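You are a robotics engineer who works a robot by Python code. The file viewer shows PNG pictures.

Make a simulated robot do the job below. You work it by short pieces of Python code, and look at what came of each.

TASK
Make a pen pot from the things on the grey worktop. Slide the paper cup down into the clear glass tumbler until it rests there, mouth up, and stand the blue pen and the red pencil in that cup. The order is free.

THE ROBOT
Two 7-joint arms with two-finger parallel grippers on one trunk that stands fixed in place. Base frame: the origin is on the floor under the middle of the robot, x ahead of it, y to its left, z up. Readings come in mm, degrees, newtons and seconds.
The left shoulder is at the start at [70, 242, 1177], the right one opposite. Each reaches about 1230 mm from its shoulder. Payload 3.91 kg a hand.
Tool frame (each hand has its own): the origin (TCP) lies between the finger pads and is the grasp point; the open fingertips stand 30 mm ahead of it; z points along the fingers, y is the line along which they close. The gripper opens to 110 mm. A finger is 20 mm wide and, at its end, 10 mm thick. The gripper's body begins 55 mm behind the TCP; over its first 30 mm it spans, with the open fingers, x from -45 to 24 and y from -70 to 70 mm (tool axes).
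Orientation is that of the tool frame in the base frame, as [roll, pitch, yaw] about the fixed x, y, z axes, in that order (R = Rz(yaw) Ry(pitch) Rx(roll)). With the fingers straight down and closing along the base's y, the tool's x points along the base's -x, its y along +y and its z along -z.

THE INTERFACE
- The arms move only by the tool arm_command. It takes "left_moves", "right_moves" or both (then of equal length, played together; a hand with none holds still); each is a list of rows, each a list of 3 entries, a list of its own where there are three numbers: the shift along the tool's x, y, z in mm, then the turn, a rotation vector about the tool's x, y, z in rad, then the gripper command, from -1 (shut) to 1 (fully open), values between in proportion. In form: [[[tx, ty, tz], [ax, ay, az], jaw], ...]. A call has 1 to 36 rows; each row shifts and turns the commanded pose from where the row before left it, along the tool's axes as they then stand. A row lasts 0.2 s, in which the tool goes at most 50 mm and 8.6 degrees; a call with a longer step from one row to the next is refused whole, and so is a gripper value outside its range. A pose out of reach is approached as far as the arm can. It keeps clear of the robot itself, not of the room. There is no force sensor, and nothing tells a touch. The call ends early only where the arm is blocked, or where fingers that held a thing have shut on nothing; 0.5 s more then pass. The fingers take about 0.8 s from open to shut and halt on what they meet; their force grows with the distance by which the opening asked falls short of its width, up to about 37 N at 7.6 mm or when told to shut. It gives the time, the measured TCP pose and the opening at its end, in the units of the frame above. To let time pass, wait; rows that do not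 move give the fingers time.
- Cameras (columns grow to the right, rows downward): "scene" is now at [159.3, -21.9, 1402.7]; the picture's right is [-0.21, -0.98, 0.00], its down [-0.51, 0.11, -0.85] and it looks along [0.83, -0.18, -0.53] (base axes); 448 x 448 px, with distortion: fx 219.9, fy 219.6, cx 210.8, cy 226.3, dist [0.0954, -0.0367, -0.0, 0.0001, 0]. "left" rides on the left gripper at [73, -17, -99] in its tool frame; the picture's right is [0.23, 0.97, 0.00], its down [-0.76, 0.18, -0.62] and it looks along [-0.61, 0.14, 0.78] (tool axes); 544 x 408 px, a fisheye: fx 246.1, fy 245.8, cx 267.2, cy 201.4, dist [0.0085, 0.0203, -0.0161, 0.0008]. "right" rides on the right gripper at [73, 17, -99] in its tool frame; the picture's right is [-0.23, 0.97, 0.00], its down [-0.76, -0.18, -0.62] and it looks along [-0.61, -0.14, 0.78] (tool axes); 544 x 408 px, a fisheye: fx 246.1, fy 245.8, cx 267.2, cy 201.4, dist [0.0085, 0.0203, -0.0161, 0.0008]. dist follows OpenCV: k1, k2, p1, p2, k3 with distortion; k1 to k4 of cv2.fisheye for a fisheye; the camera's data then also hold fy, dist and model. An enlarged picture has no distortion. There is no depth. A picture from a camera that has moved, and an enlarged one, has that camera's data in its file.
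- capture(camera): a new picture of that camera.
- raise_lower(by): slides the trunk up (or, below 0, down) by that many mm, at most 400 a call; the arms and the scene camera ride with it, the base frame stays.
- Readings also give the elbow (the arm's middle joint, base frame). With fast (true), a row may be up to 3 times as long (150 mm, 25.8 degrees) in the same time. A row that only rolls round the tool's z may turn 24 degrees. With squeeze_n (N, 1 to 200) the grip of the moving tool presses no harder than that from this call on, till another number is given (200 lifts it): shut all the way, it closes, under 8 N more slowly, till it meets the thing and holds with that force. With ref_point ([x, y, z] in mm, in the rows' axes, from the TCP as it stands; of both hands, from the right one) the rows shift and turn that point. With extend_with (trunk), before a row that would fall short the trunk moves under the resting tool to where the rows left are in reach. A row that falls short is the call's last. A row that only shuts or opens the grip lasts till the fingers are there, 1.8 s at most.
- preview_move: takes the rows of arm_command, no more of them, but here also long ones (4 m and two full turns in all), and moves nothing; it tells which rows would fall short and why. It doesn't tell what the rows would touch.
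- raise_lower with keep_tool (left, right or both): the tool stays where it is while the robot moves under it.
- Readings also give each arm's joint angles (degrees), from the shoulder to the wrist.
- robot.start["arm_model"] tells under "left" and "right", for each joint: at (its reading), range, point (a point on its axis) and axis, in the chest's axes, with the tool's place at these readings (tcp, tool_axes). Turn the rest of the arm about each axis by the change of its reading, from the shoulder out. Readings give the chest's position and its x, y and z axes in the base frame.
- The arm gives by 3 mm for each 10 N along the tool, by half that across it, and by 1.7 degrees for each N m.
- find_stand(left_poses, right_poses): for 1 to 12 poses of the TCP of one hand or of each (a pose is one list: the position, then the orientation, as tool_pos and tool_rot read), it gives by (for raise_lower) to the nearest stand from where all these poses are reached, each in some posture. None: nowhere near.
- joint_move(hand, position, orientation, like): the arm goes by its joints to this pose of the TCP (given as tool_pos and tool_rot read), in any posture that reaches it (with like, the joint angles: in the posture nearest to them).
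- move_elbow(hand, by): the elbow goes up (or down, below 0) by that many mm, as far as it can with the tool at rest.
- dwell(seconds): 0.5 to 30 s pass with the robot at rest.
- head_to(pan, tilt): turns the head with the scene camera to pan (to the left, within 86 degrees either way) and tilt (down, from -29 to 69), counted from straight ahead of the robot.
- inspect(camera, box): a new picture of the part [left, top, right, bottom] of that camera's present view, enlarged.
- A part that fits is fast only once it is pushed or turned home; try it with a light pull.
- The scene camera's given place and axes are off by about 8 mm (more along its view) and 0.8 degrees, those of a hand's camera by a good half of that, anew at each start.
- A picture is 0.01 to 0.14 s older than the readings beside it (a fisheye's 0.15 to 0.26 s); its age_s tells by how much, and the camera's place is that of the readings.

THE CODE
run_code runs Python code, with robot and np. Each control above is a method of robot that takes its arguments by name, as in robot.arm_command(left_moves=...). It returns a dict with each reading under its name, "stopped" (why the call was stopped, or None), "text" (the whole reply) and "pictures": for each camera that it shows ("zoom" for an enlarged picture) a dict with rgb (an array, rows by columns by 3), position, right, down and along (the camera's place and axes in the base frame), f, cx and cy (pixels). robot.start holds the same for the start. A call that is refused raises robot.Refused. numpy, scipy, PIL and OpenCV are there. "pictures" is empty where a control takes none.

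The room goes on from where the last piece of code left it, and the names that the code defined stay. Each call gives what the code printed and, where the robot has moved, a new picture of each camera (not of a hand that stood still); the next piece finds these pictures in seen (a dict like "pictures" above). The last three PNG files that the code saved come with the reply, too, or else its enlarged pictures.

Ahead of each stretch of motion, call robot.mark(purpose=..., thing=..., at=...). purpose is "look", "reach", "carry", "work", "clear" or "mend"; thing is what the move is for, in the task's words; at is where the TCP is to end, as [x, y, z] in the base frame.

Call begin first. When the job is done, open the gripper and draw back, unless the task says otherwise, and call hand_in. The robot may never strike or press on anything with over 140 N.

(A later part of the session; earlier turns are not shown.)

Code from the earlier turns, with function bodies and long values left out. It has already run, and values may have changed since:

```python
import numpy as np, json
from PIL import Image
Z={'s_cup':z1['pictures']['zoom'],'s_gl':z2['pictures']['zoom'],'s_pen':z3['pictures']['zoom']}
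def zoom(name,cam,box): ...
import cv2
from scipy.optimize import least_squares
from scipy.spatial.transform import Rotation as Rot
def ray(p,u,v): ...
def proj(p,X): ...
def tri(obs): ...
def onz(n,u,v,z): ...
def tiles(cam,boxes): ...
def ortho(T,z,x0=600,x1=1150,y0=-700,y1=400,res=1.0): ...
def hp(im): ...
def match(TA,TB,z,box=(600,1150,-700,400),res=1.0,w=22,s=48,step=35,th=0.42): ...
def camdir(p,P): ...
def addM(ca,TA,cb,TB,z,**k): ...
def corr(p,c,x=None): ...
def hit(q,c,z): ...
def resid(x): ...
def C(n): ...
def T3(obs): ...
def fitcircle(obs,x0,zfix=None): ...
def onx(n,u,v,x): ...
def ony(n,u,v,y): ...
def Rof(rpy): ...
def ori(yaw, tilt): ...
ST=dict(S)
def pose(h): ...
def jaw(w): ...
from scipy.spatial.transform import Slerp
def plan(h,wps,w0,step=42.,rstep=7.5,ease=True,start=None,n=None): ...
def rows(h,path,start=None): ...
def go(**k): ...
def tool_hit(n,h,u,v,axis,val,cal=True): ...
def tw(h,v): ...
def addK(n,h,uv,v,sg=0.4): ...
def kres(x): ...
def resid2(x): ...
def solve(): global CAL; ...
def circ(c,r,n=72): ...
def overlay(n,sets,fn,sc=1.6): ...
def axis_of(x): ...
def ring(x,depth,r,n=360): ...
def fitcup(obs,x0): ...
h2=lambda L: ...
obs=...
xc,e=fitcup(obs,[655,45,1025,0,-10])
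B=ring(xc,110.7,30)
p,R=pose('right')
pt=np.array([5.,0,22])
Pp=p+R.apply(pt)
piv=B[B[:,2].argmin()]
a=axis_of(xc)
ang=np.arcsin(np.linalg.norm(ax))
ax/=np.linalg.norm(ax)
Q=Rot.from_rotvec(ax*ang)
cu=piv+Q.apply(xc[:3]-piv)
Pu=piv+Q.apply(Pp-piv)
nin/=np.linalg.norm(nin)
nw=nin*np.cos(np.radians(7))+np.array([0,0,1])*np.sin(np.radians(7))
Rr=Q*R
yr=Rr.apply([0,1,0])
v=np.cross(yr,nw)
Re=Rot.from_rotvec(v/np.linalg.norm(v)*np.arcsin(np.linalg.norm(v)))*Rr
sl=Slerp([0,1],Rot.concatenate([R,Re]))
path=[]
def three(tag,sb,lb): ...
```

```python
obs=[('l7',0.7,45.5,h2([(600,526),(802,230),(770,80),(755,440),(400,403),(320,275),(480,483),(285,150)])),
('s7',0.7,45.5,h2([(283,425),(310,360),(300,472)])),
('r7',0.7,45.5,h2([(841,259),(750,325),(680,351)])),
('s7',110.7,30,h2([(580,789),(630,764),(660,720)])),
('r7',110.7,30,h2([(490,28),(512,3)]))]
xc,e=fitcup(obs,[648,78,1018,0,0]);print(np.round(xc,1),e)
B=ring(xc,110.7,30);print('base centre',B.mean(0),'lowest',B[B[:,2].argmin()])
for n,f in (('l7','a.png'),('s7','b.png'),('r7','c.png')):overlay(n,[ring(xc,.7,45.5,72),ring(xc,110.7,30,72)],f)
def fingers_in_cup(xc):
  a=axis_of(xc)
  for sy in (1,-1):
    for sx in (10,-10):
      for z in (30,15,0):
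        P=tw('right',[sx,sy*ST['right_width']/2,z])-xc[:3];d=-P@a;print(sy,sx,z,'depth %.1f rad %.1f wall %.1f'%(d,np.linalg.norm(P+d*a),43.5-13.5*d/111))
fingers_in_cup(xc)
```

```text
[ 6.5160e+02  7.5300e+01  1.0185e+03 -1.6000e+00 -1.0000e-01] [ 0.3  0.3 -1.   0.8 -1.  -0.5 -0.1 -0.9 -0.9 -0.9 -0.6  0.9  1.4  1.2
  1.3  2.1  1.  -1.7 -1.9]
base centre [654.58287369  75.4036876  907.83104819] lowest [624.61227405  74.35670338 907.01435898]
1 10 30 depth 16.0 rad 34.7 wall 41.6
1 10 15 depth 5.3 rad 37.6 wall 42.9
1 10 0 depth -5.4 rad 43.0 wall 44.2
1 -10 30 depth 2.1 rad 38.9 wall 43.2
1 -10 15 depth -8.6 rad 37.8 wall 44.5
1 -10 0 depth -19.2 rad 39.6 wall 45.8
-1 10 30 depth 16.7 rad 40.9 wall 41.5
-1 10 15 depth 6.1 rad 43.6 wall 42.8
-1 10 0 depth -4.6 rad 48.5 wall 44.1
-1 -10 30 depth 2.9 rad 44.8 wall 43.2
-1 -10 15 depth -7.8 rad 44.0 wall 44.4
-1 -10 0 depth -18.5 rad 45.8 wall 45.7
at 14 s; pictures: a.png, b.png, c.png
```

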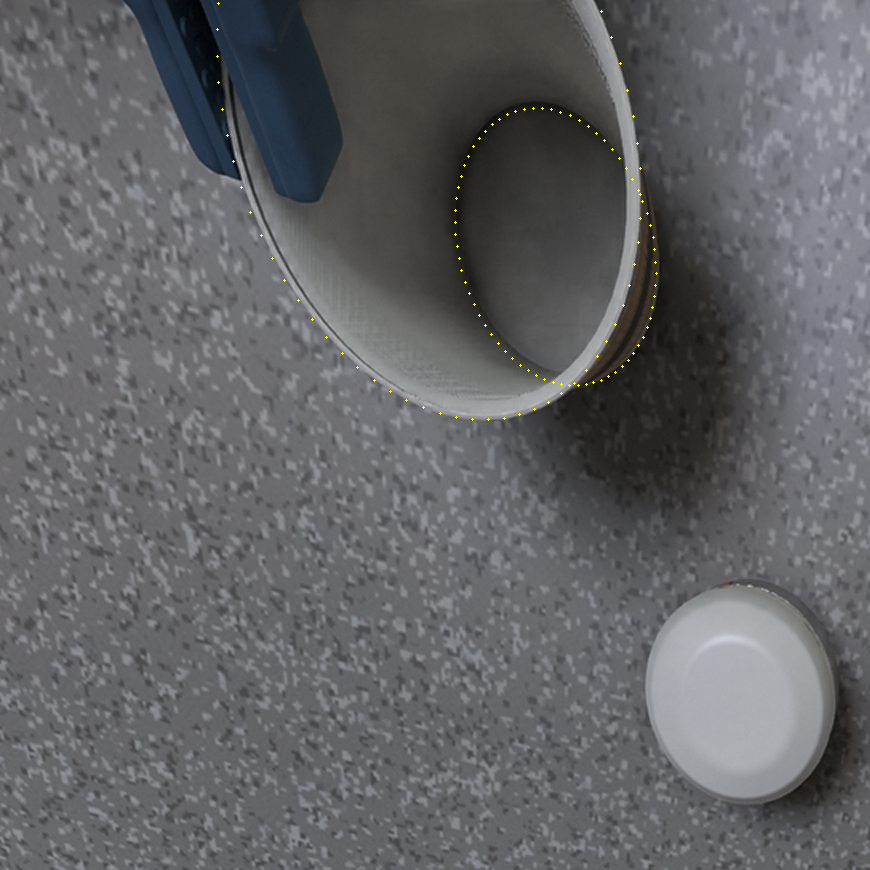

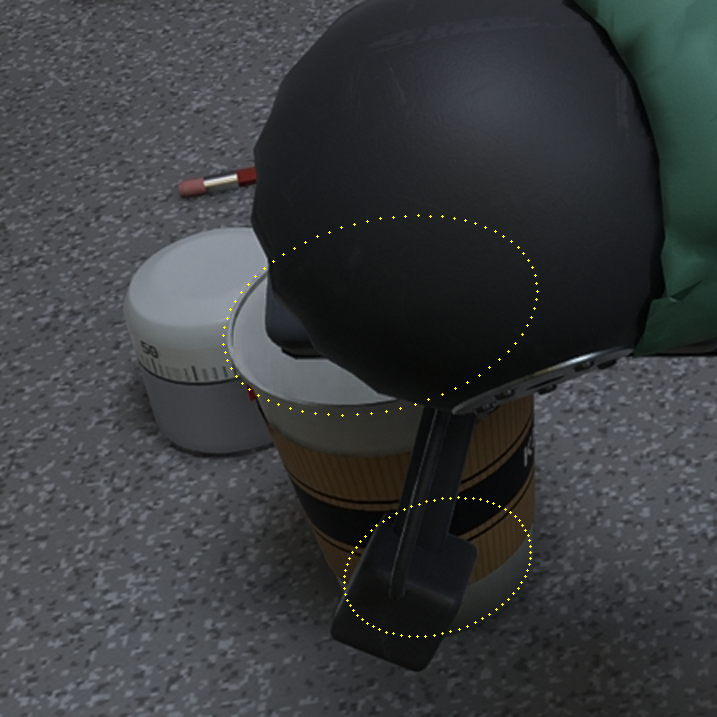

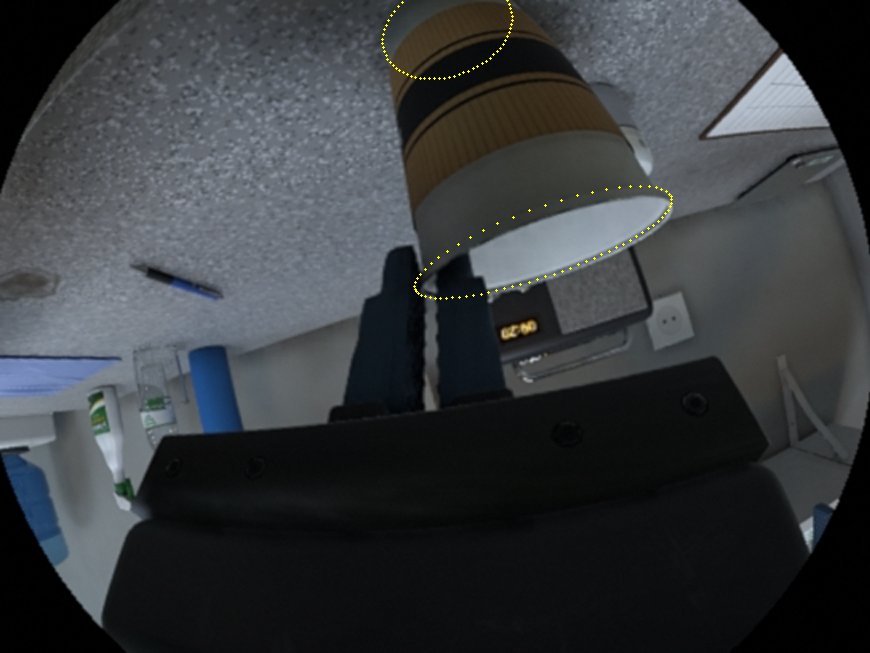

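```python
p,R=pose('right');Rg=Rot.from_euler('x',7,degrees=True)*ori(0,45)
print(Rg.as_matrix().round(2))
g=np.array([646.,35.8,1018.])
robot.mark(purpose='mend',thing='paper cup',at=g.tolist())
sl=Slerp([0,1],Rot.concatenate([R,Rg]))
path=[(p,R,20),(p+.55*(g-p),sl(.55),20),(g,Rg,20),(g,Rg,0)]
r=go(right_moves=rows('right',path))
three('8',[100,220,180,300],[130,0,260,95])
```

```text
[[-0.71  0.    0.71]
 [ 0.09  0.99  0.09]
 [-0.7   0.12 -0.7 ]]
t: 16.3
left_tool_pos: [760.0, 208.7, 1274.1]
left_tool_rot: [-180.0, -0.1, -179.9]
left_width: 110.1
left_joint angles: [98.2, 41.6, -68.5, 98.0, -79.7, 115.4, -120.1]
left_elbow: [491.3, 575.8, 1249.8]
right_tool_pos: [645.9, 36.0, 1018.1]
right_tool_rot: [170.4, 44.3, 173.6]
right_width: 9.7
right_joint angles: [95.7, 29.4, -97.9, 130.6, 44.8, -87.7, 107.3]
right_elbow: [556.3, -475.9, 1218.1]
right joints allow a turn about the tool's z of: [140.0, -320.0]
trunk travel left (down, up): [-622.0, 318.0]
chest position: [11.4, 1.5, 1175.3]
chest axes: [[1.0, 0.0, -0.01], [0.0, 1.0, -0.0012], [0.01, 0.0012, 0.9999]]
head pan, tilt: [-11.9, 31.2]
at 16 s; pictures: scene, right, a.png, b.png, c.png
```

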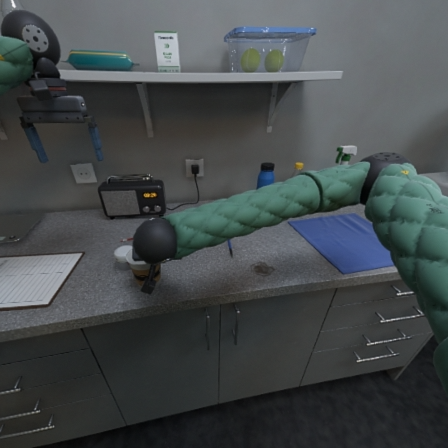

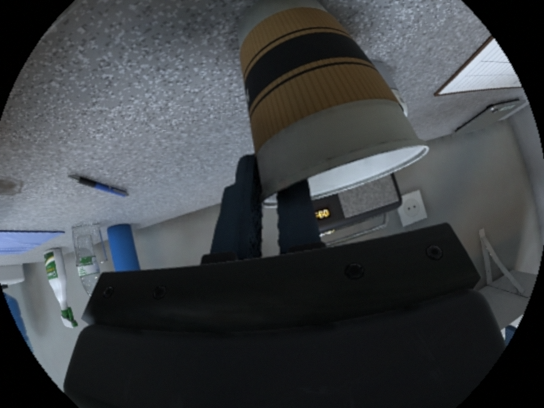

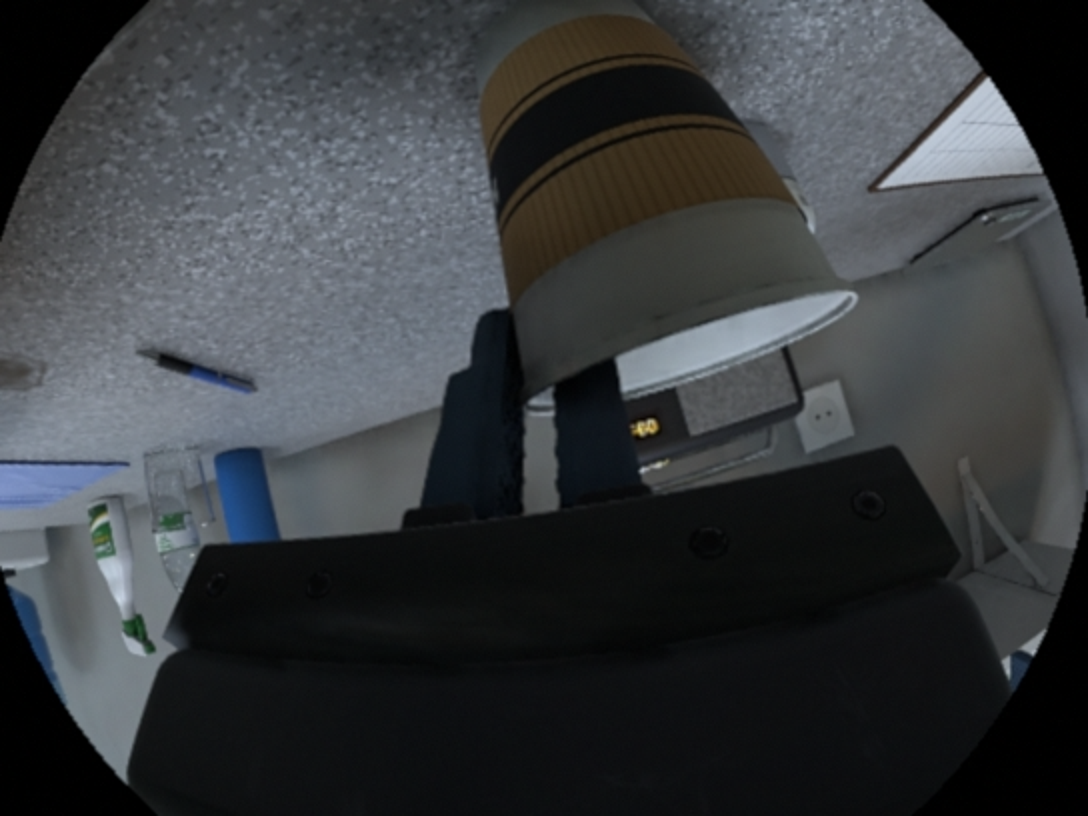

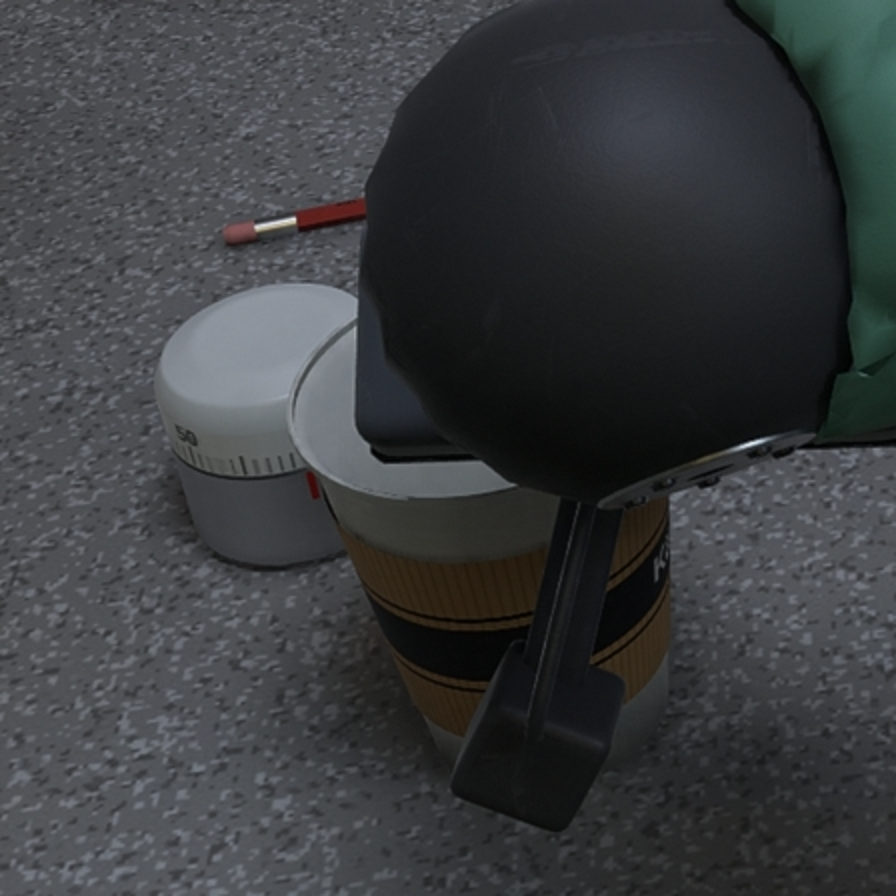

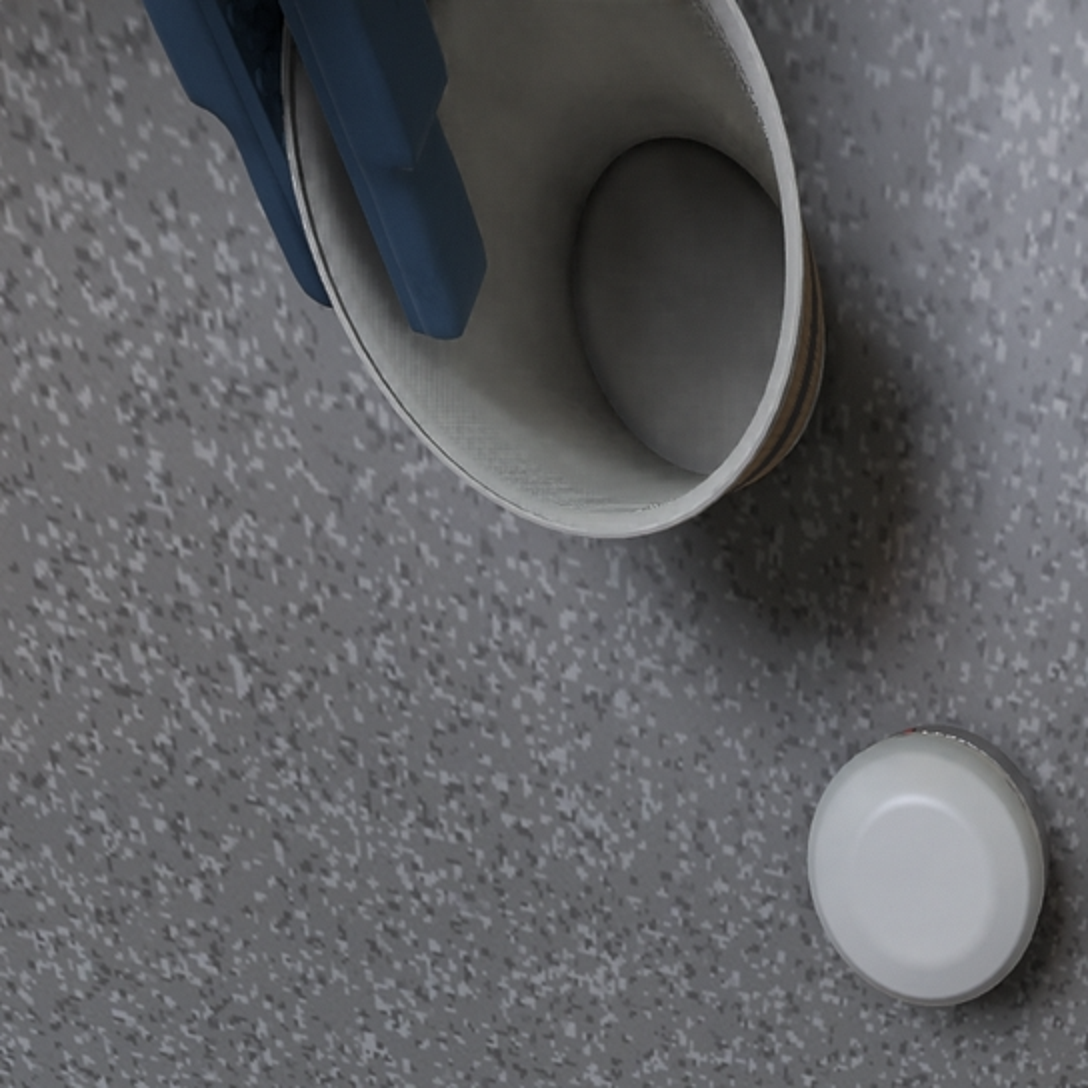

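```python
p0,Rh0=pose('right')
obs=[('l8',0.7,45.0,h2([(603,539),(803,230),(770,80),(400,412),(320,281),(480,495),(284,130)])),
('s8',0.7,45.0,h2([(287,415),(320,345),(305,464)])),
('r8',0.7,45.0,h2([(858,298),(760,356),(680,383)])),
('s8',110.7,30,h2([(620,769),(660,722),(440,764)]))]
xc,e=fitcup(obs,[654,77,1018,0,0]);print(np.round(xc,1),e)
rimT=Rh0.inv().apply(xc[:3]-p0);axT=Rh0.inv().apply([0,0,1.])
GL=np.array([926.7,-427.5,998.])
off=p0-xc[:3];print(off)
robot.mark(purpose='carry',thing='paper cup',at=(GL+[0,0,56]+off).tolist())
path=plan('right',[(p0+[0,-3,45],Rh0,0)],0,step=25)
r=go(right_moves=rows('right',path))
Z['r9']=robot.capture(camera='right')['pictures']['right']
Image.fromarray(((Z['r9']['rgb'].astype(float)+Z['r8']['rgb'])/2*1.3).clip(0,255).astype(np.uint8)).resize((1088,816),Image.BICUBIC).save('a.png')
```

```text
[6.5360e+02 7.5700e+01 1.0197e+03 1.3000e+00 7.0000e-01] [ 0.8  0.9  0.4 -0.6 -0.2  0.6 -1.2 -1.8 -0.8 -0.4  0.2  1.9  1.5  1.
  0.4  0.3]
[ -7.72694153 -39.68719291  -1.59711714]
t: 17.5
left_tool_pos: [760.1, 208.7, 1274.2]
left_tool_rot: [-180.0, -0.1, -179.9]
left_width: 110.1
left_joint angles: [98.2, 41.6, -68.5, 98.0, -79.7, 115.4, -120.1]
left_elbow: [491.3, 575.8, 1249.8]
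right_tool_pos: [645.2, 33.5, 1064.5]
right_tool_rot: [170.7, 44.4, 173.9]
right_width: 9.6
right_joint angles: [98.7, 29.9, -95.0, 130.8, 49.6, -88.6, 105.6]
right_elbow: [550.2, -480.7, 1248.4]
right joints allow a turn about the tool's z of: [100.0, -320.0]
trunk travel left (down, up): [-622.0, 318.0]
chest position: [11.5, 1.5, 1175.4]
chest axes: [[0.9999, 0.0, -0.01], [0.0, 1.0, -0.0012], [0.01, 0.0012, 0.9999]]
head pan, tilt: [-11.9, 31.2]
at 17 s; pictures: scene, right, a.png
```

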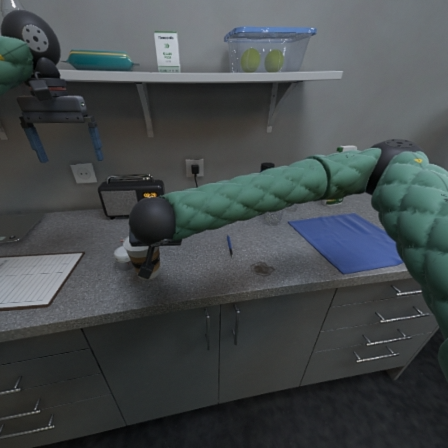

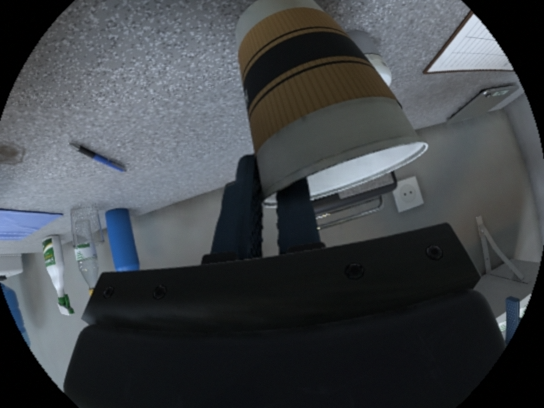

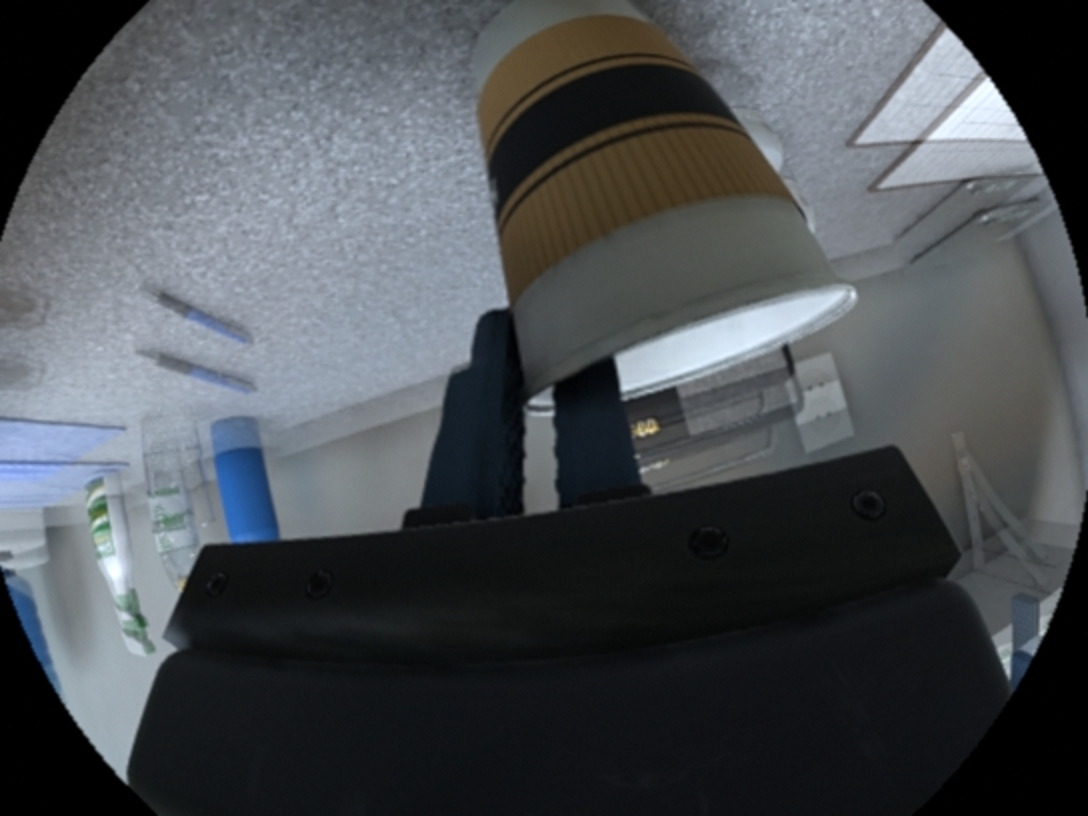

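```python
top=GL+[0,0,111+12]+off
path=plan('right',[([680,-45,1125],Rh0,0),([880,-400,1148],Rh0,0),(top,Rh0,0)],0,step=40)
rw=rows('right',path);print(len(rw),robot.preview_move(right_moves=rw)['text'],top)
r=go(right_moves=rw)
three('10',[240,160,310,230],[0,85,60,175])
```

```text
17 every row is in reach [ 918.97305847 -467.18719291 1119.40288286]
t: 21.9
left_tool_pos: [760.4, 205.5, 1275.8]
left_tool_rot: [179.9, -0.1, -179.9]
left_width: 110.1
left_joint angles: [98.3, 41.7, -68.5, 98.0, -79.7, 115.5, -120.3]
left_elbow: [490.0, 574.2, 1251.4]
right_tool_pos: [916.6, -469.2, 1116.6]
right_tool_rot: [169.9, 44.6, 173.2]
right_width: 9.6
right_joint angles: [98.6, 65.0, -92.3, 96.8, 72.5, -53.8, 40.8]
right_elbow: [330.5, -716.6, 1210.9]
right joints allow a turn about the tool's z of: [130.0, -210.0]
trunk travel left (down, up): [-622.0, 318.0]
chest position: [11.2, -0.5, 1172.5]
chest axes: [[1.0, 0.0, -0.0098], [0.0001, 1.0, 0.0016], [0.0098, -0.0016, 1.0]]
head pan, tilt: [-11.9, 31.2]
at 22 s; pictures: scene, right, a.png, b.png, c.png
```

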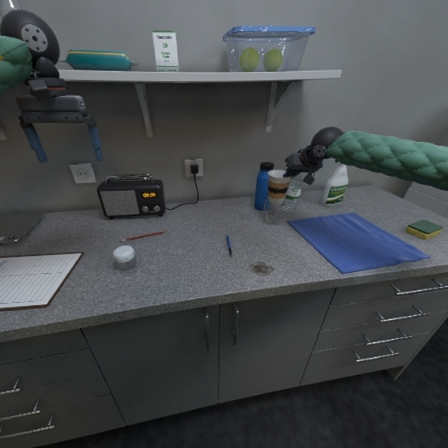

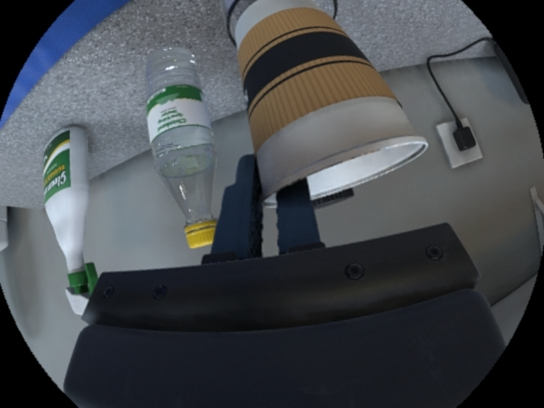

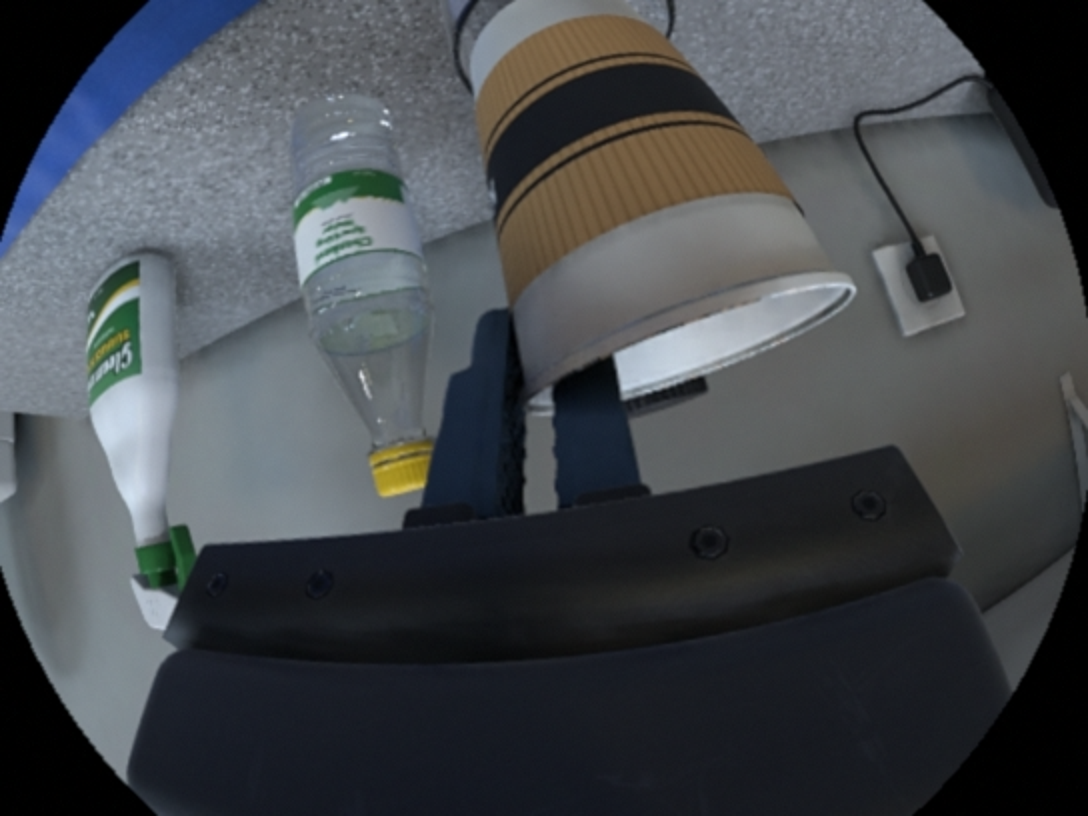

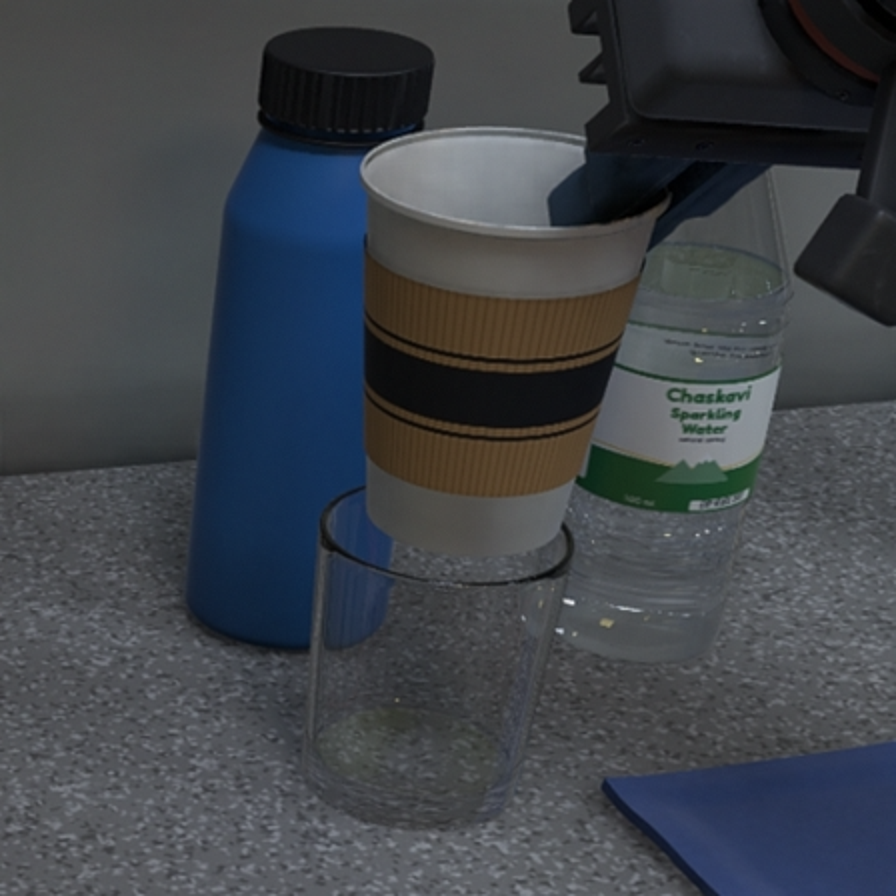

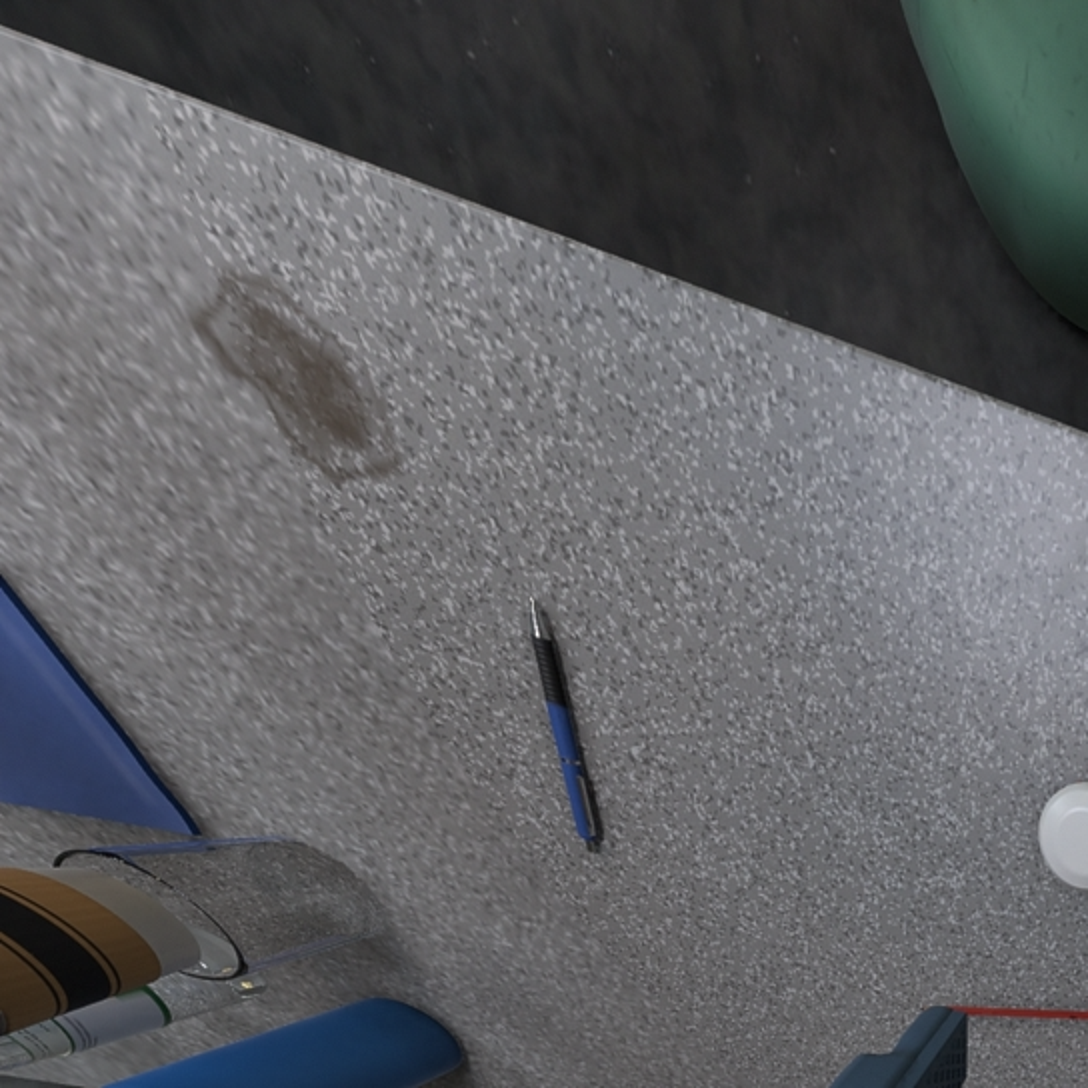

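```python
obs=[('s10',0.7,45.0,h2([(359,168),(480,127),(560,131),(671,200),(400,135)])),
('r10',0.7,45.0,h2([(856,288),(760,350),(680,379)])),
('s10',110.7,30,h2([(485,557),(400,543),(372,520),(552,538)])),
('r10',110.7,30,h2([(470,65),(485,26),(510,4),(634,8)])),
('l10',110.7,30,h2([(200,955),(185,923),(150,891),(112,871)]))]
xc,e=fitcup(obs,[925,-430,1118,0,0]);print(np.round(xc,1),e)
B=ring(xc,110.7,30);print('base centre',B.mean(0))
gl2={'s10':h2([(319,522),(575,548),(465,587),(380,573),(345,493)]),'r10':h2([(453,45),(463,10),(463,82),(676,12),(670,38)]),'l10':h2([(53,864),(78,849),(247,968),(225,979),(200,907)])}
gc=fitcircle(gl2,[927,-428,998,40]);print(gc)
for n,f in (('l10','a.png'),('s10','b.png'),('r10','c.png')):overlay(n,[ring(xc,.7,45,72),ring(xc,110.7,30,72),circ(gc[0][:3],gc[0][3])],f)
```

```text
[ 917.9 -426.4 1115.    -4.7    1.9] [-0.2  0.3  1.3  0.4  1.3 -0.2 -0.1 -1.  -0.8 -0.6 -1.5  1.3  0.1 -0.6
 -1.3 -0.   0.7  0.5  1.6  1.9]
base centre [ 926.90702753 -430.12672567 1004.69146862]
(array([ 926.5, -425.2,  998.4,   39.6]), 1.21)
at 22 s; pictures: a.png, b.png, c.png
```

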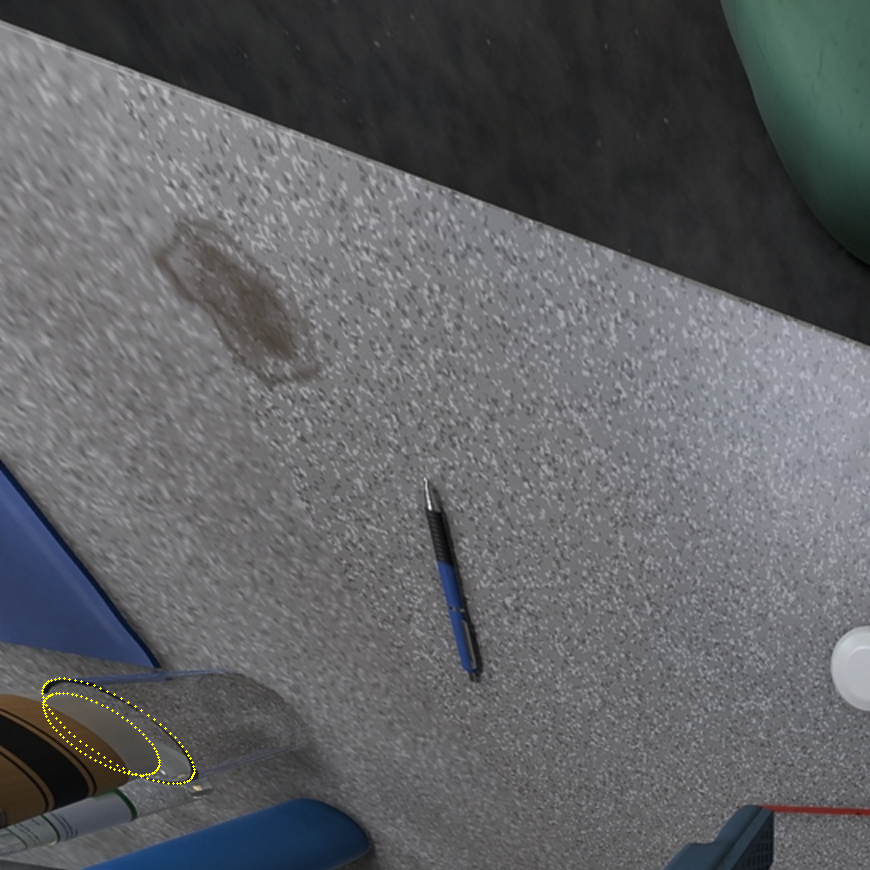

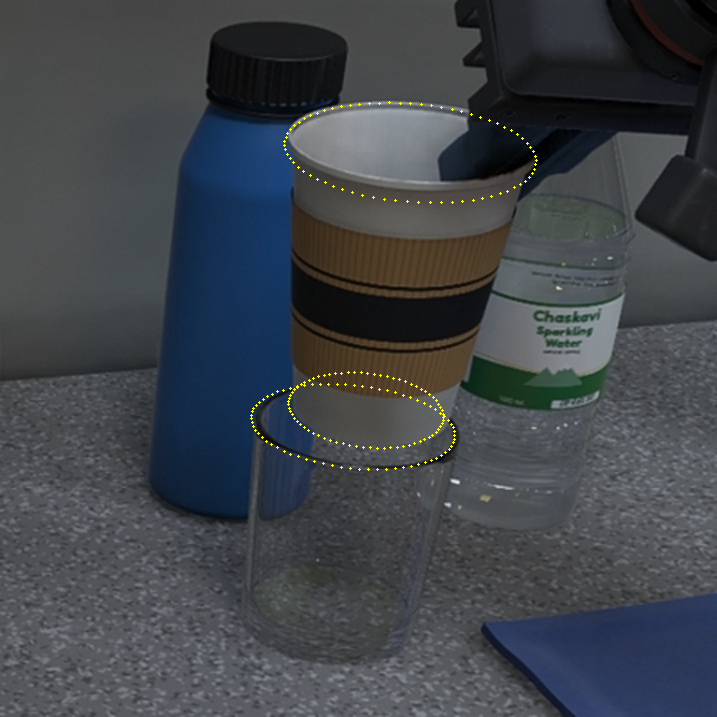

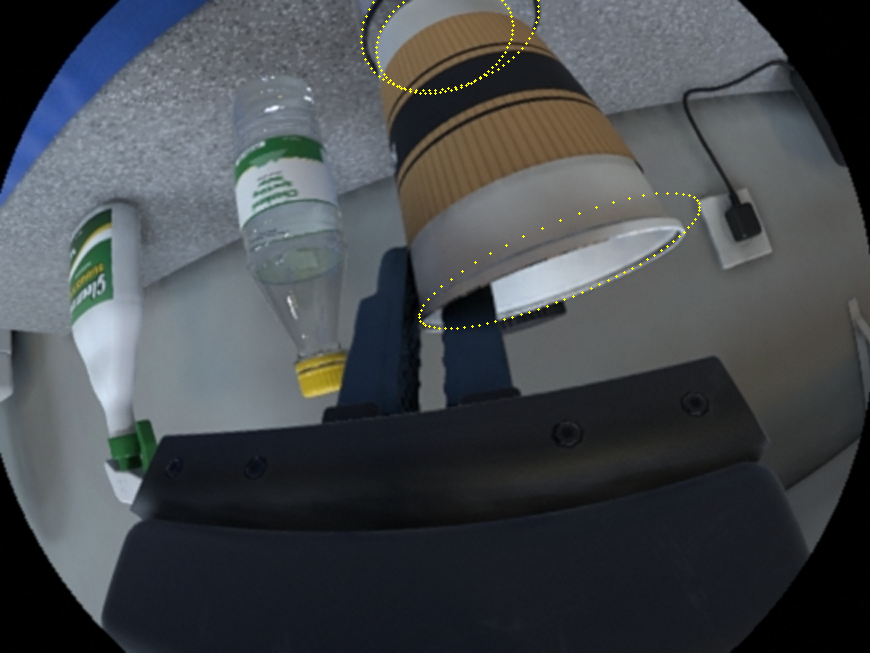

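```python
obs2=obs+[('s10',0.7,45.0,h2([(540,235),(450,226),(390,203),(630,226)])),('r10',0.7,45.0,h2([(800,279),(740,290),(680,313),(600,350),(550,384),(840,275)]))]
xc,e=fitcup(obs2,[925,-430,1118,0,0]);print(np.round(xc,1),e)
B=ring(xc,110.7,30);print('base centre',B.mean(0))
for n in gl2: print(n,fitcircle({n:gl2[n]},[927,-428,998,40],998.))
for n,f in (('s10','b.png'),('r10','c.png')):overlay(n,[ring(xc,.7,45,72),ring(xc,110.7,30,72),circ(gc[0][:3],gc[0][3])],f)
```

```text
[ 9.2300e+02 -4.2820e+02  1.1157e+03 -1.0000e+00  6.0000e-01] [-1.1  0.8  1.7  1.3  1.  -1.   0.4  0.2  0.4  0.3 -1.3  1.1  0.4 -0.6
 -1.4 -1.3  1.4  1.4  2.6  2.2  0.2  0.4 -0.7  0.7 -0.6  0.4 -0.2 -0.9
 -2.1 -0.9]
base centre [ 925.00756735 -429.36421013 1005.05447411]
s10 (array([ 926.3, -427.2,  998. ,   39.8]), 0.21)
r10 (array([ 927.1, -424.2,  998. ,   40.1]), 0.12)
l10 (array([ 927.8, -426.1,  998. ,   39.8]), 0.99)
at 22 s; pictures: b.png, c.png
```

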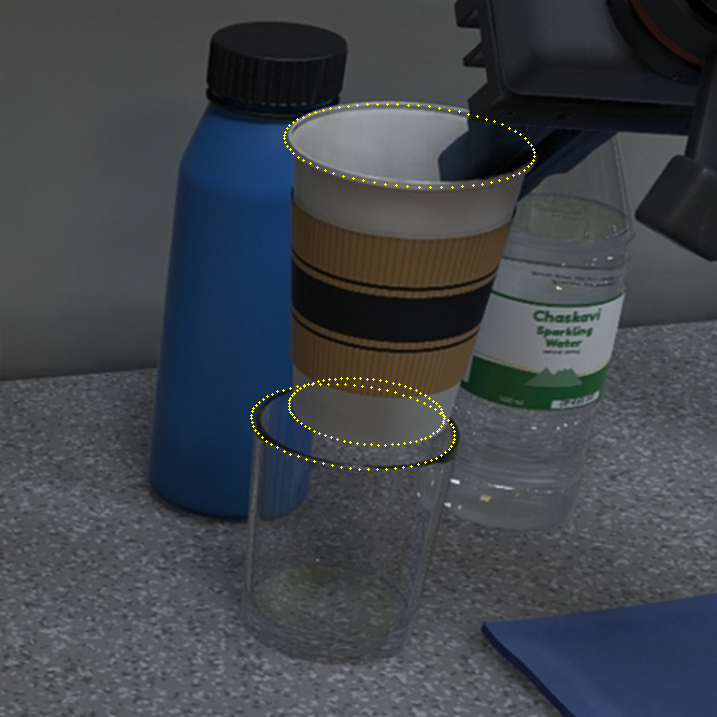

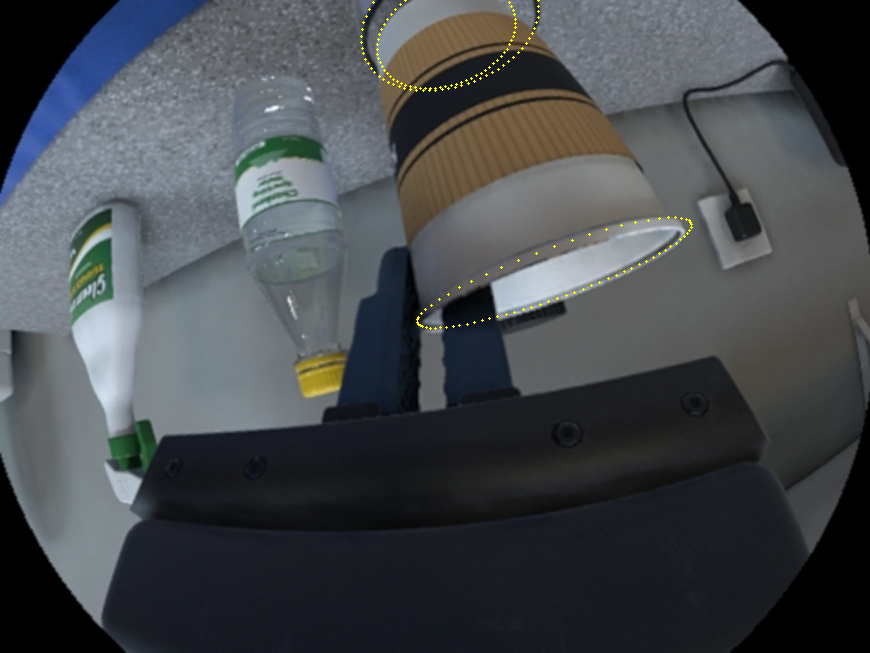

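```python
p,R=pose('right');sh=np.array([2.4,3.3,0])
path=[(p+sh*f+[0,0,-d],R,0) for f,d in ((.7,3),(1,12),(1,24),(1,36),(1,46),(1,52),(1,55))]
r=go(right_moves=rows('right',path));print(path[-1][0])
three('11',[245,170,305,230],[0,85,60,175])
Image.fromarray(((Z['r11']['rgb'].astype(float)+Z['r10']['rgb'])/2*1.2).clip(0,255).astype(np.uint8)).resize((1088,816),Image.BICUBIC).save('a.png')
```

```text
t: 23.7
left_tool_pos: [760.3, 205.5, 1275.8]
left_tool_rot: [179.9, -0.1, -179.9]
left_width: 110.1
left_joint angles: [98.2, 41.7, -68.5, 98.0, -79.7, 115.4, -120.3]
left_elbow: [491.7, 577.3, 1251.3]
right_tool_pos: [919.0, -465.3, 1061.2]
right_tool_rot: [169.7, 44.4, 173.2]
right_width: 9.6
right_joint angles: [95.3, 64.9, -93.9, 97.2, 69.1, -49.9, 43.3]
right_elbow: [331.2, -718.1, 1198.9]
right joints allow a turn about the tool's z of: [130.0, -220.0]
trunk travel left (down, up): [-622.0, 318.0]
chest position: [11.3, -2.2, 1176.3]
chest axes: [[1.0, 0.0, -0.0097], [0.0, 1.0, 0.0016], [0.0097, -0.0016, 1.0]]
head pan, tilt: [-11.9, 31.2]
[ 919.  -465.9 1061.6]
at 24 s; pictures: scene, right, b.png, c.png, a.png
```

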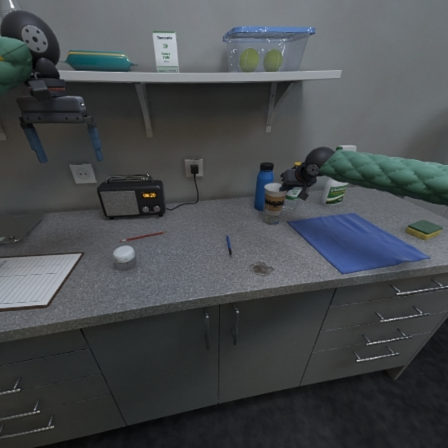

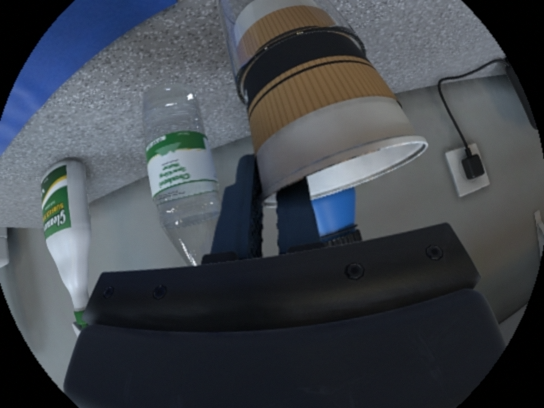

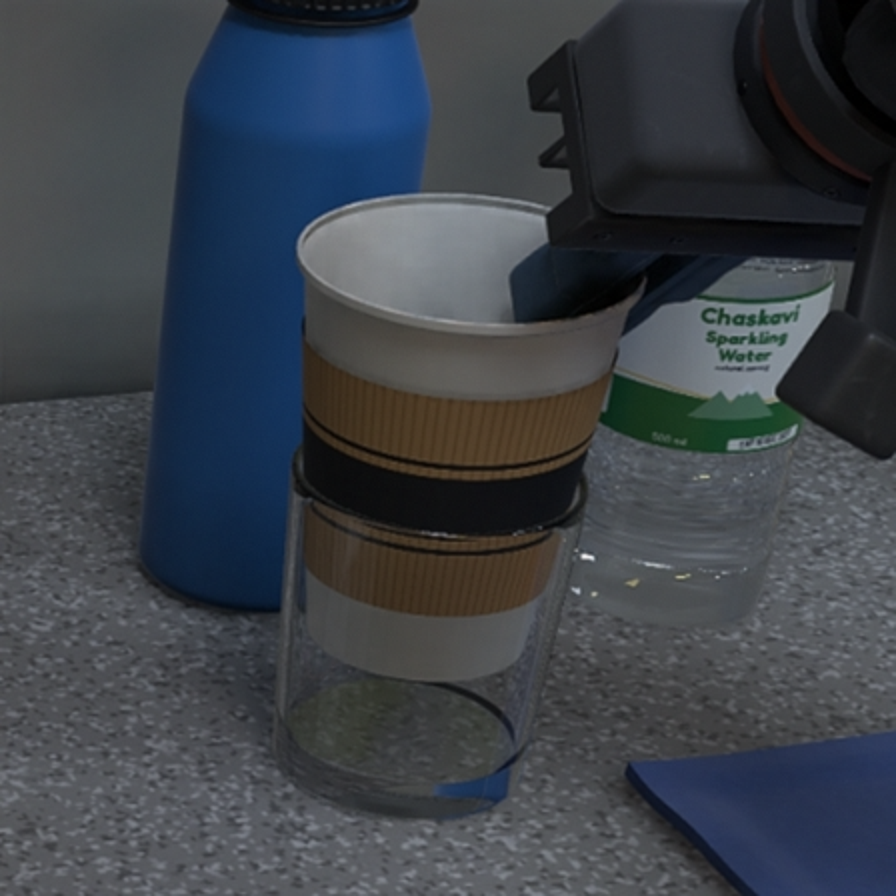

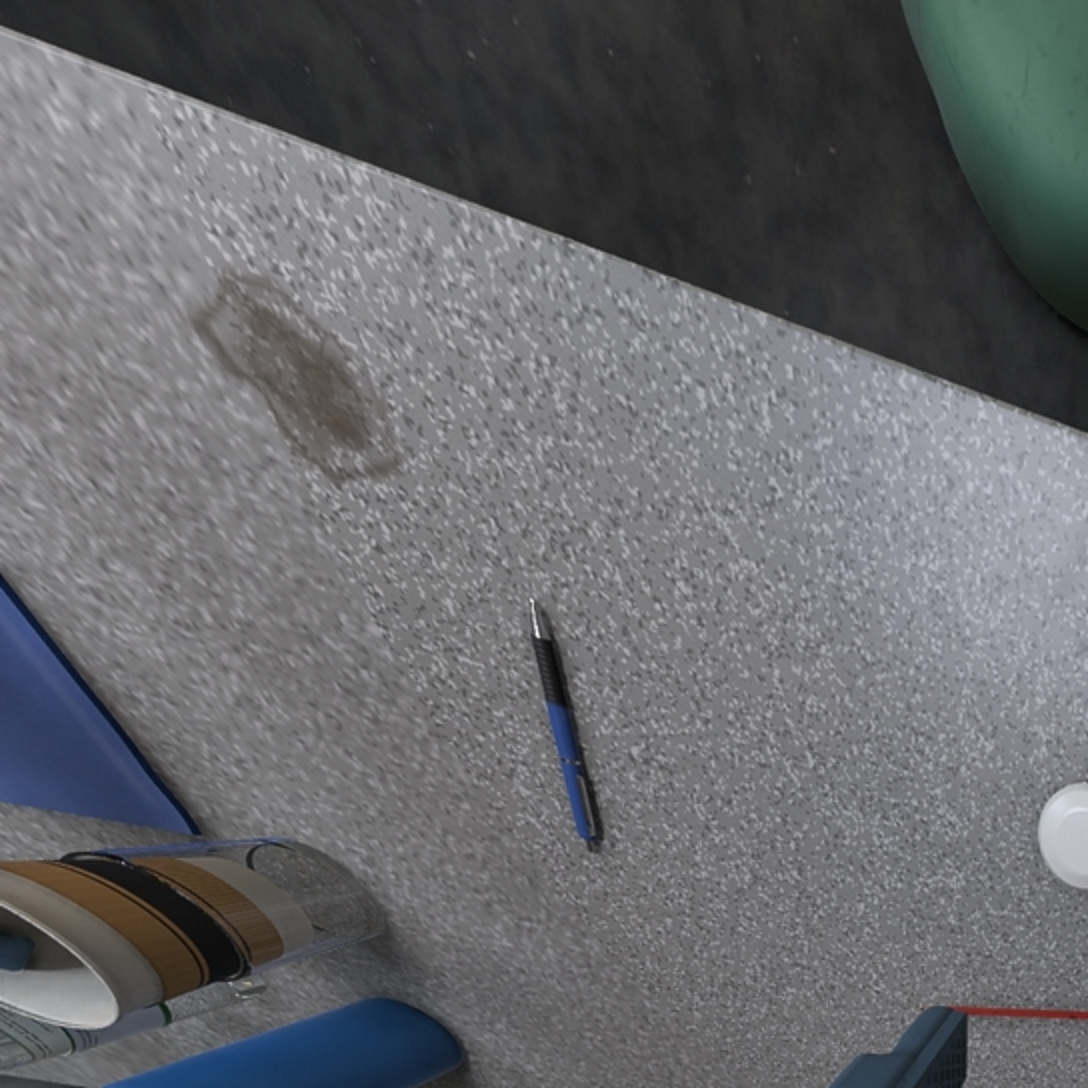

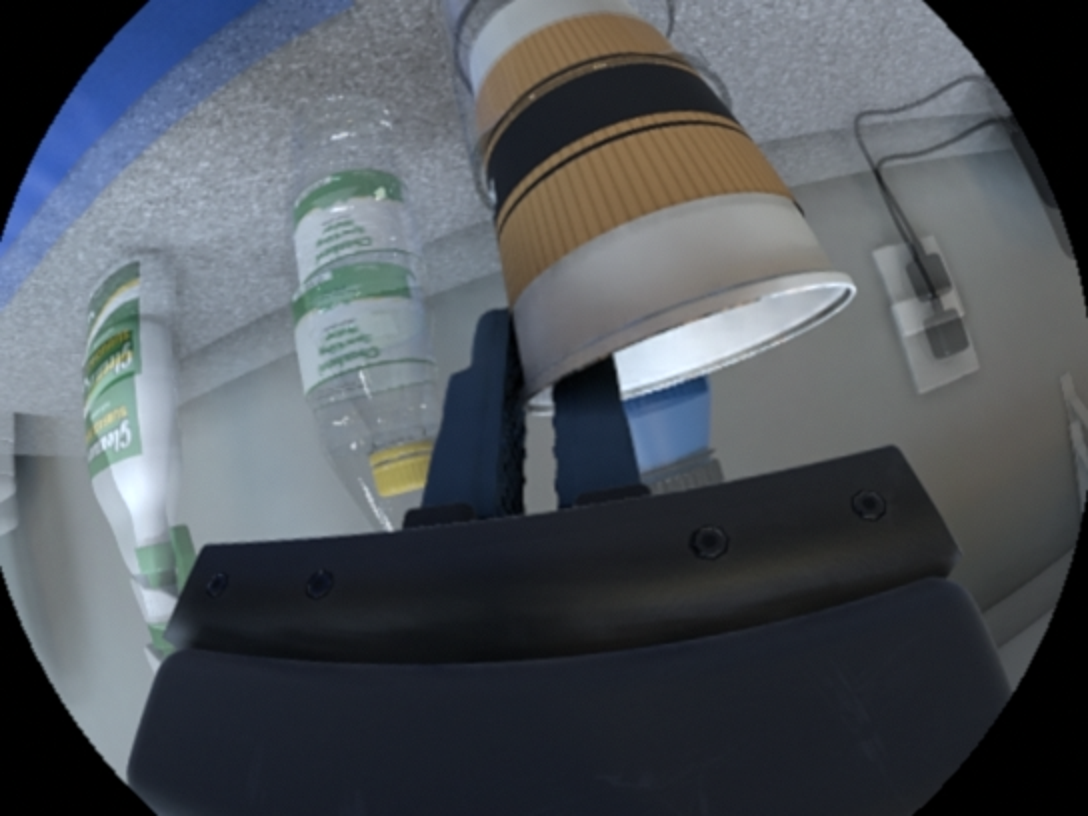

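```python
def shift(a,b,box):
    x0,y0,x1,y1=box;A=cv2.cvtColor(Z[a]['rgb'],cv2.COLOR_RGB2GRAY).astype(np.float32);Bq=cv2.cvtColor(Z[b]['rgb'],cv2.COLOR_RGB2GRAY).astype(np.float32)
    W=np.array([[1,0,x0],[0,1,y0]],np.float32)
    c,W=cv2.findTransformECC(A[y0:y1,x0:x1],Bq,W,cv2.MOTION_TRANSLATION,(3,100,1e-5),None,3);return round(c,3),np.round(W[:,2]-[x0,y0],2)
print(shift('r10','r11',(385,128,432,165)),shift('r10','r11',(275,70,375,112)))
print(fitcircle({'s11':h2([(291,467),(590,493),(460,541),(360,522)])},[927,-428,998,40],998.))
zoom('r11z','right',[220,0,390,130]);zoom('s11z','scene',[260,192,290,216])
Image.fromarray(Z['r11z']['rgb']).resize((1088,1088),Image.BICUBIC).save('a.png');Image.fromarray((Z['s11z']['rgb']*1.6).clip(0,255).astype(np.uint8)).resize((896,896),Image.BICUBIC).save('b.png')
```

```text
(0.992, array([-0.01, -0.19])) (0.996, array([-0.08, -0.02]))
(array([ 926.1, -426.1,  998. ,   39.9]), 0.14)
r11z {'position': array([ 798.1, -450.7, 1081.8]), 'right': array([0.1549, 0.9465, 0.283 ]), 'down': array([ 0.1024, -0.3003,  0.9483]), 'along': array([ 0.9826, -0.1179, -0.1435]), 'f': np.float64(558.9), 'cx': np.float64(139.7), 'cy': np.float64(687.7), 'age_s': np.float64(0.196), 'rgb': (544, 544, 3)}
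s11z {'position': array([ 160.4,  -22.6, 1402.4]), 'right': array([-2.059e-01, -9.786e-01,  4.000e-04]), 'down': array([-0.5146,  0.108 , -0.8506]), 'along': array([ 0.8323, -0.1753, -0.5258]), 'f': np.float64(3349.4), 'cx': np.float64(-744.3), 'cy': np.float64(561.2), 'age_s': np.float64(0.121), 'rgb': (448, 448, 3)}
at 24 s; pictures: a.png, b.png
```

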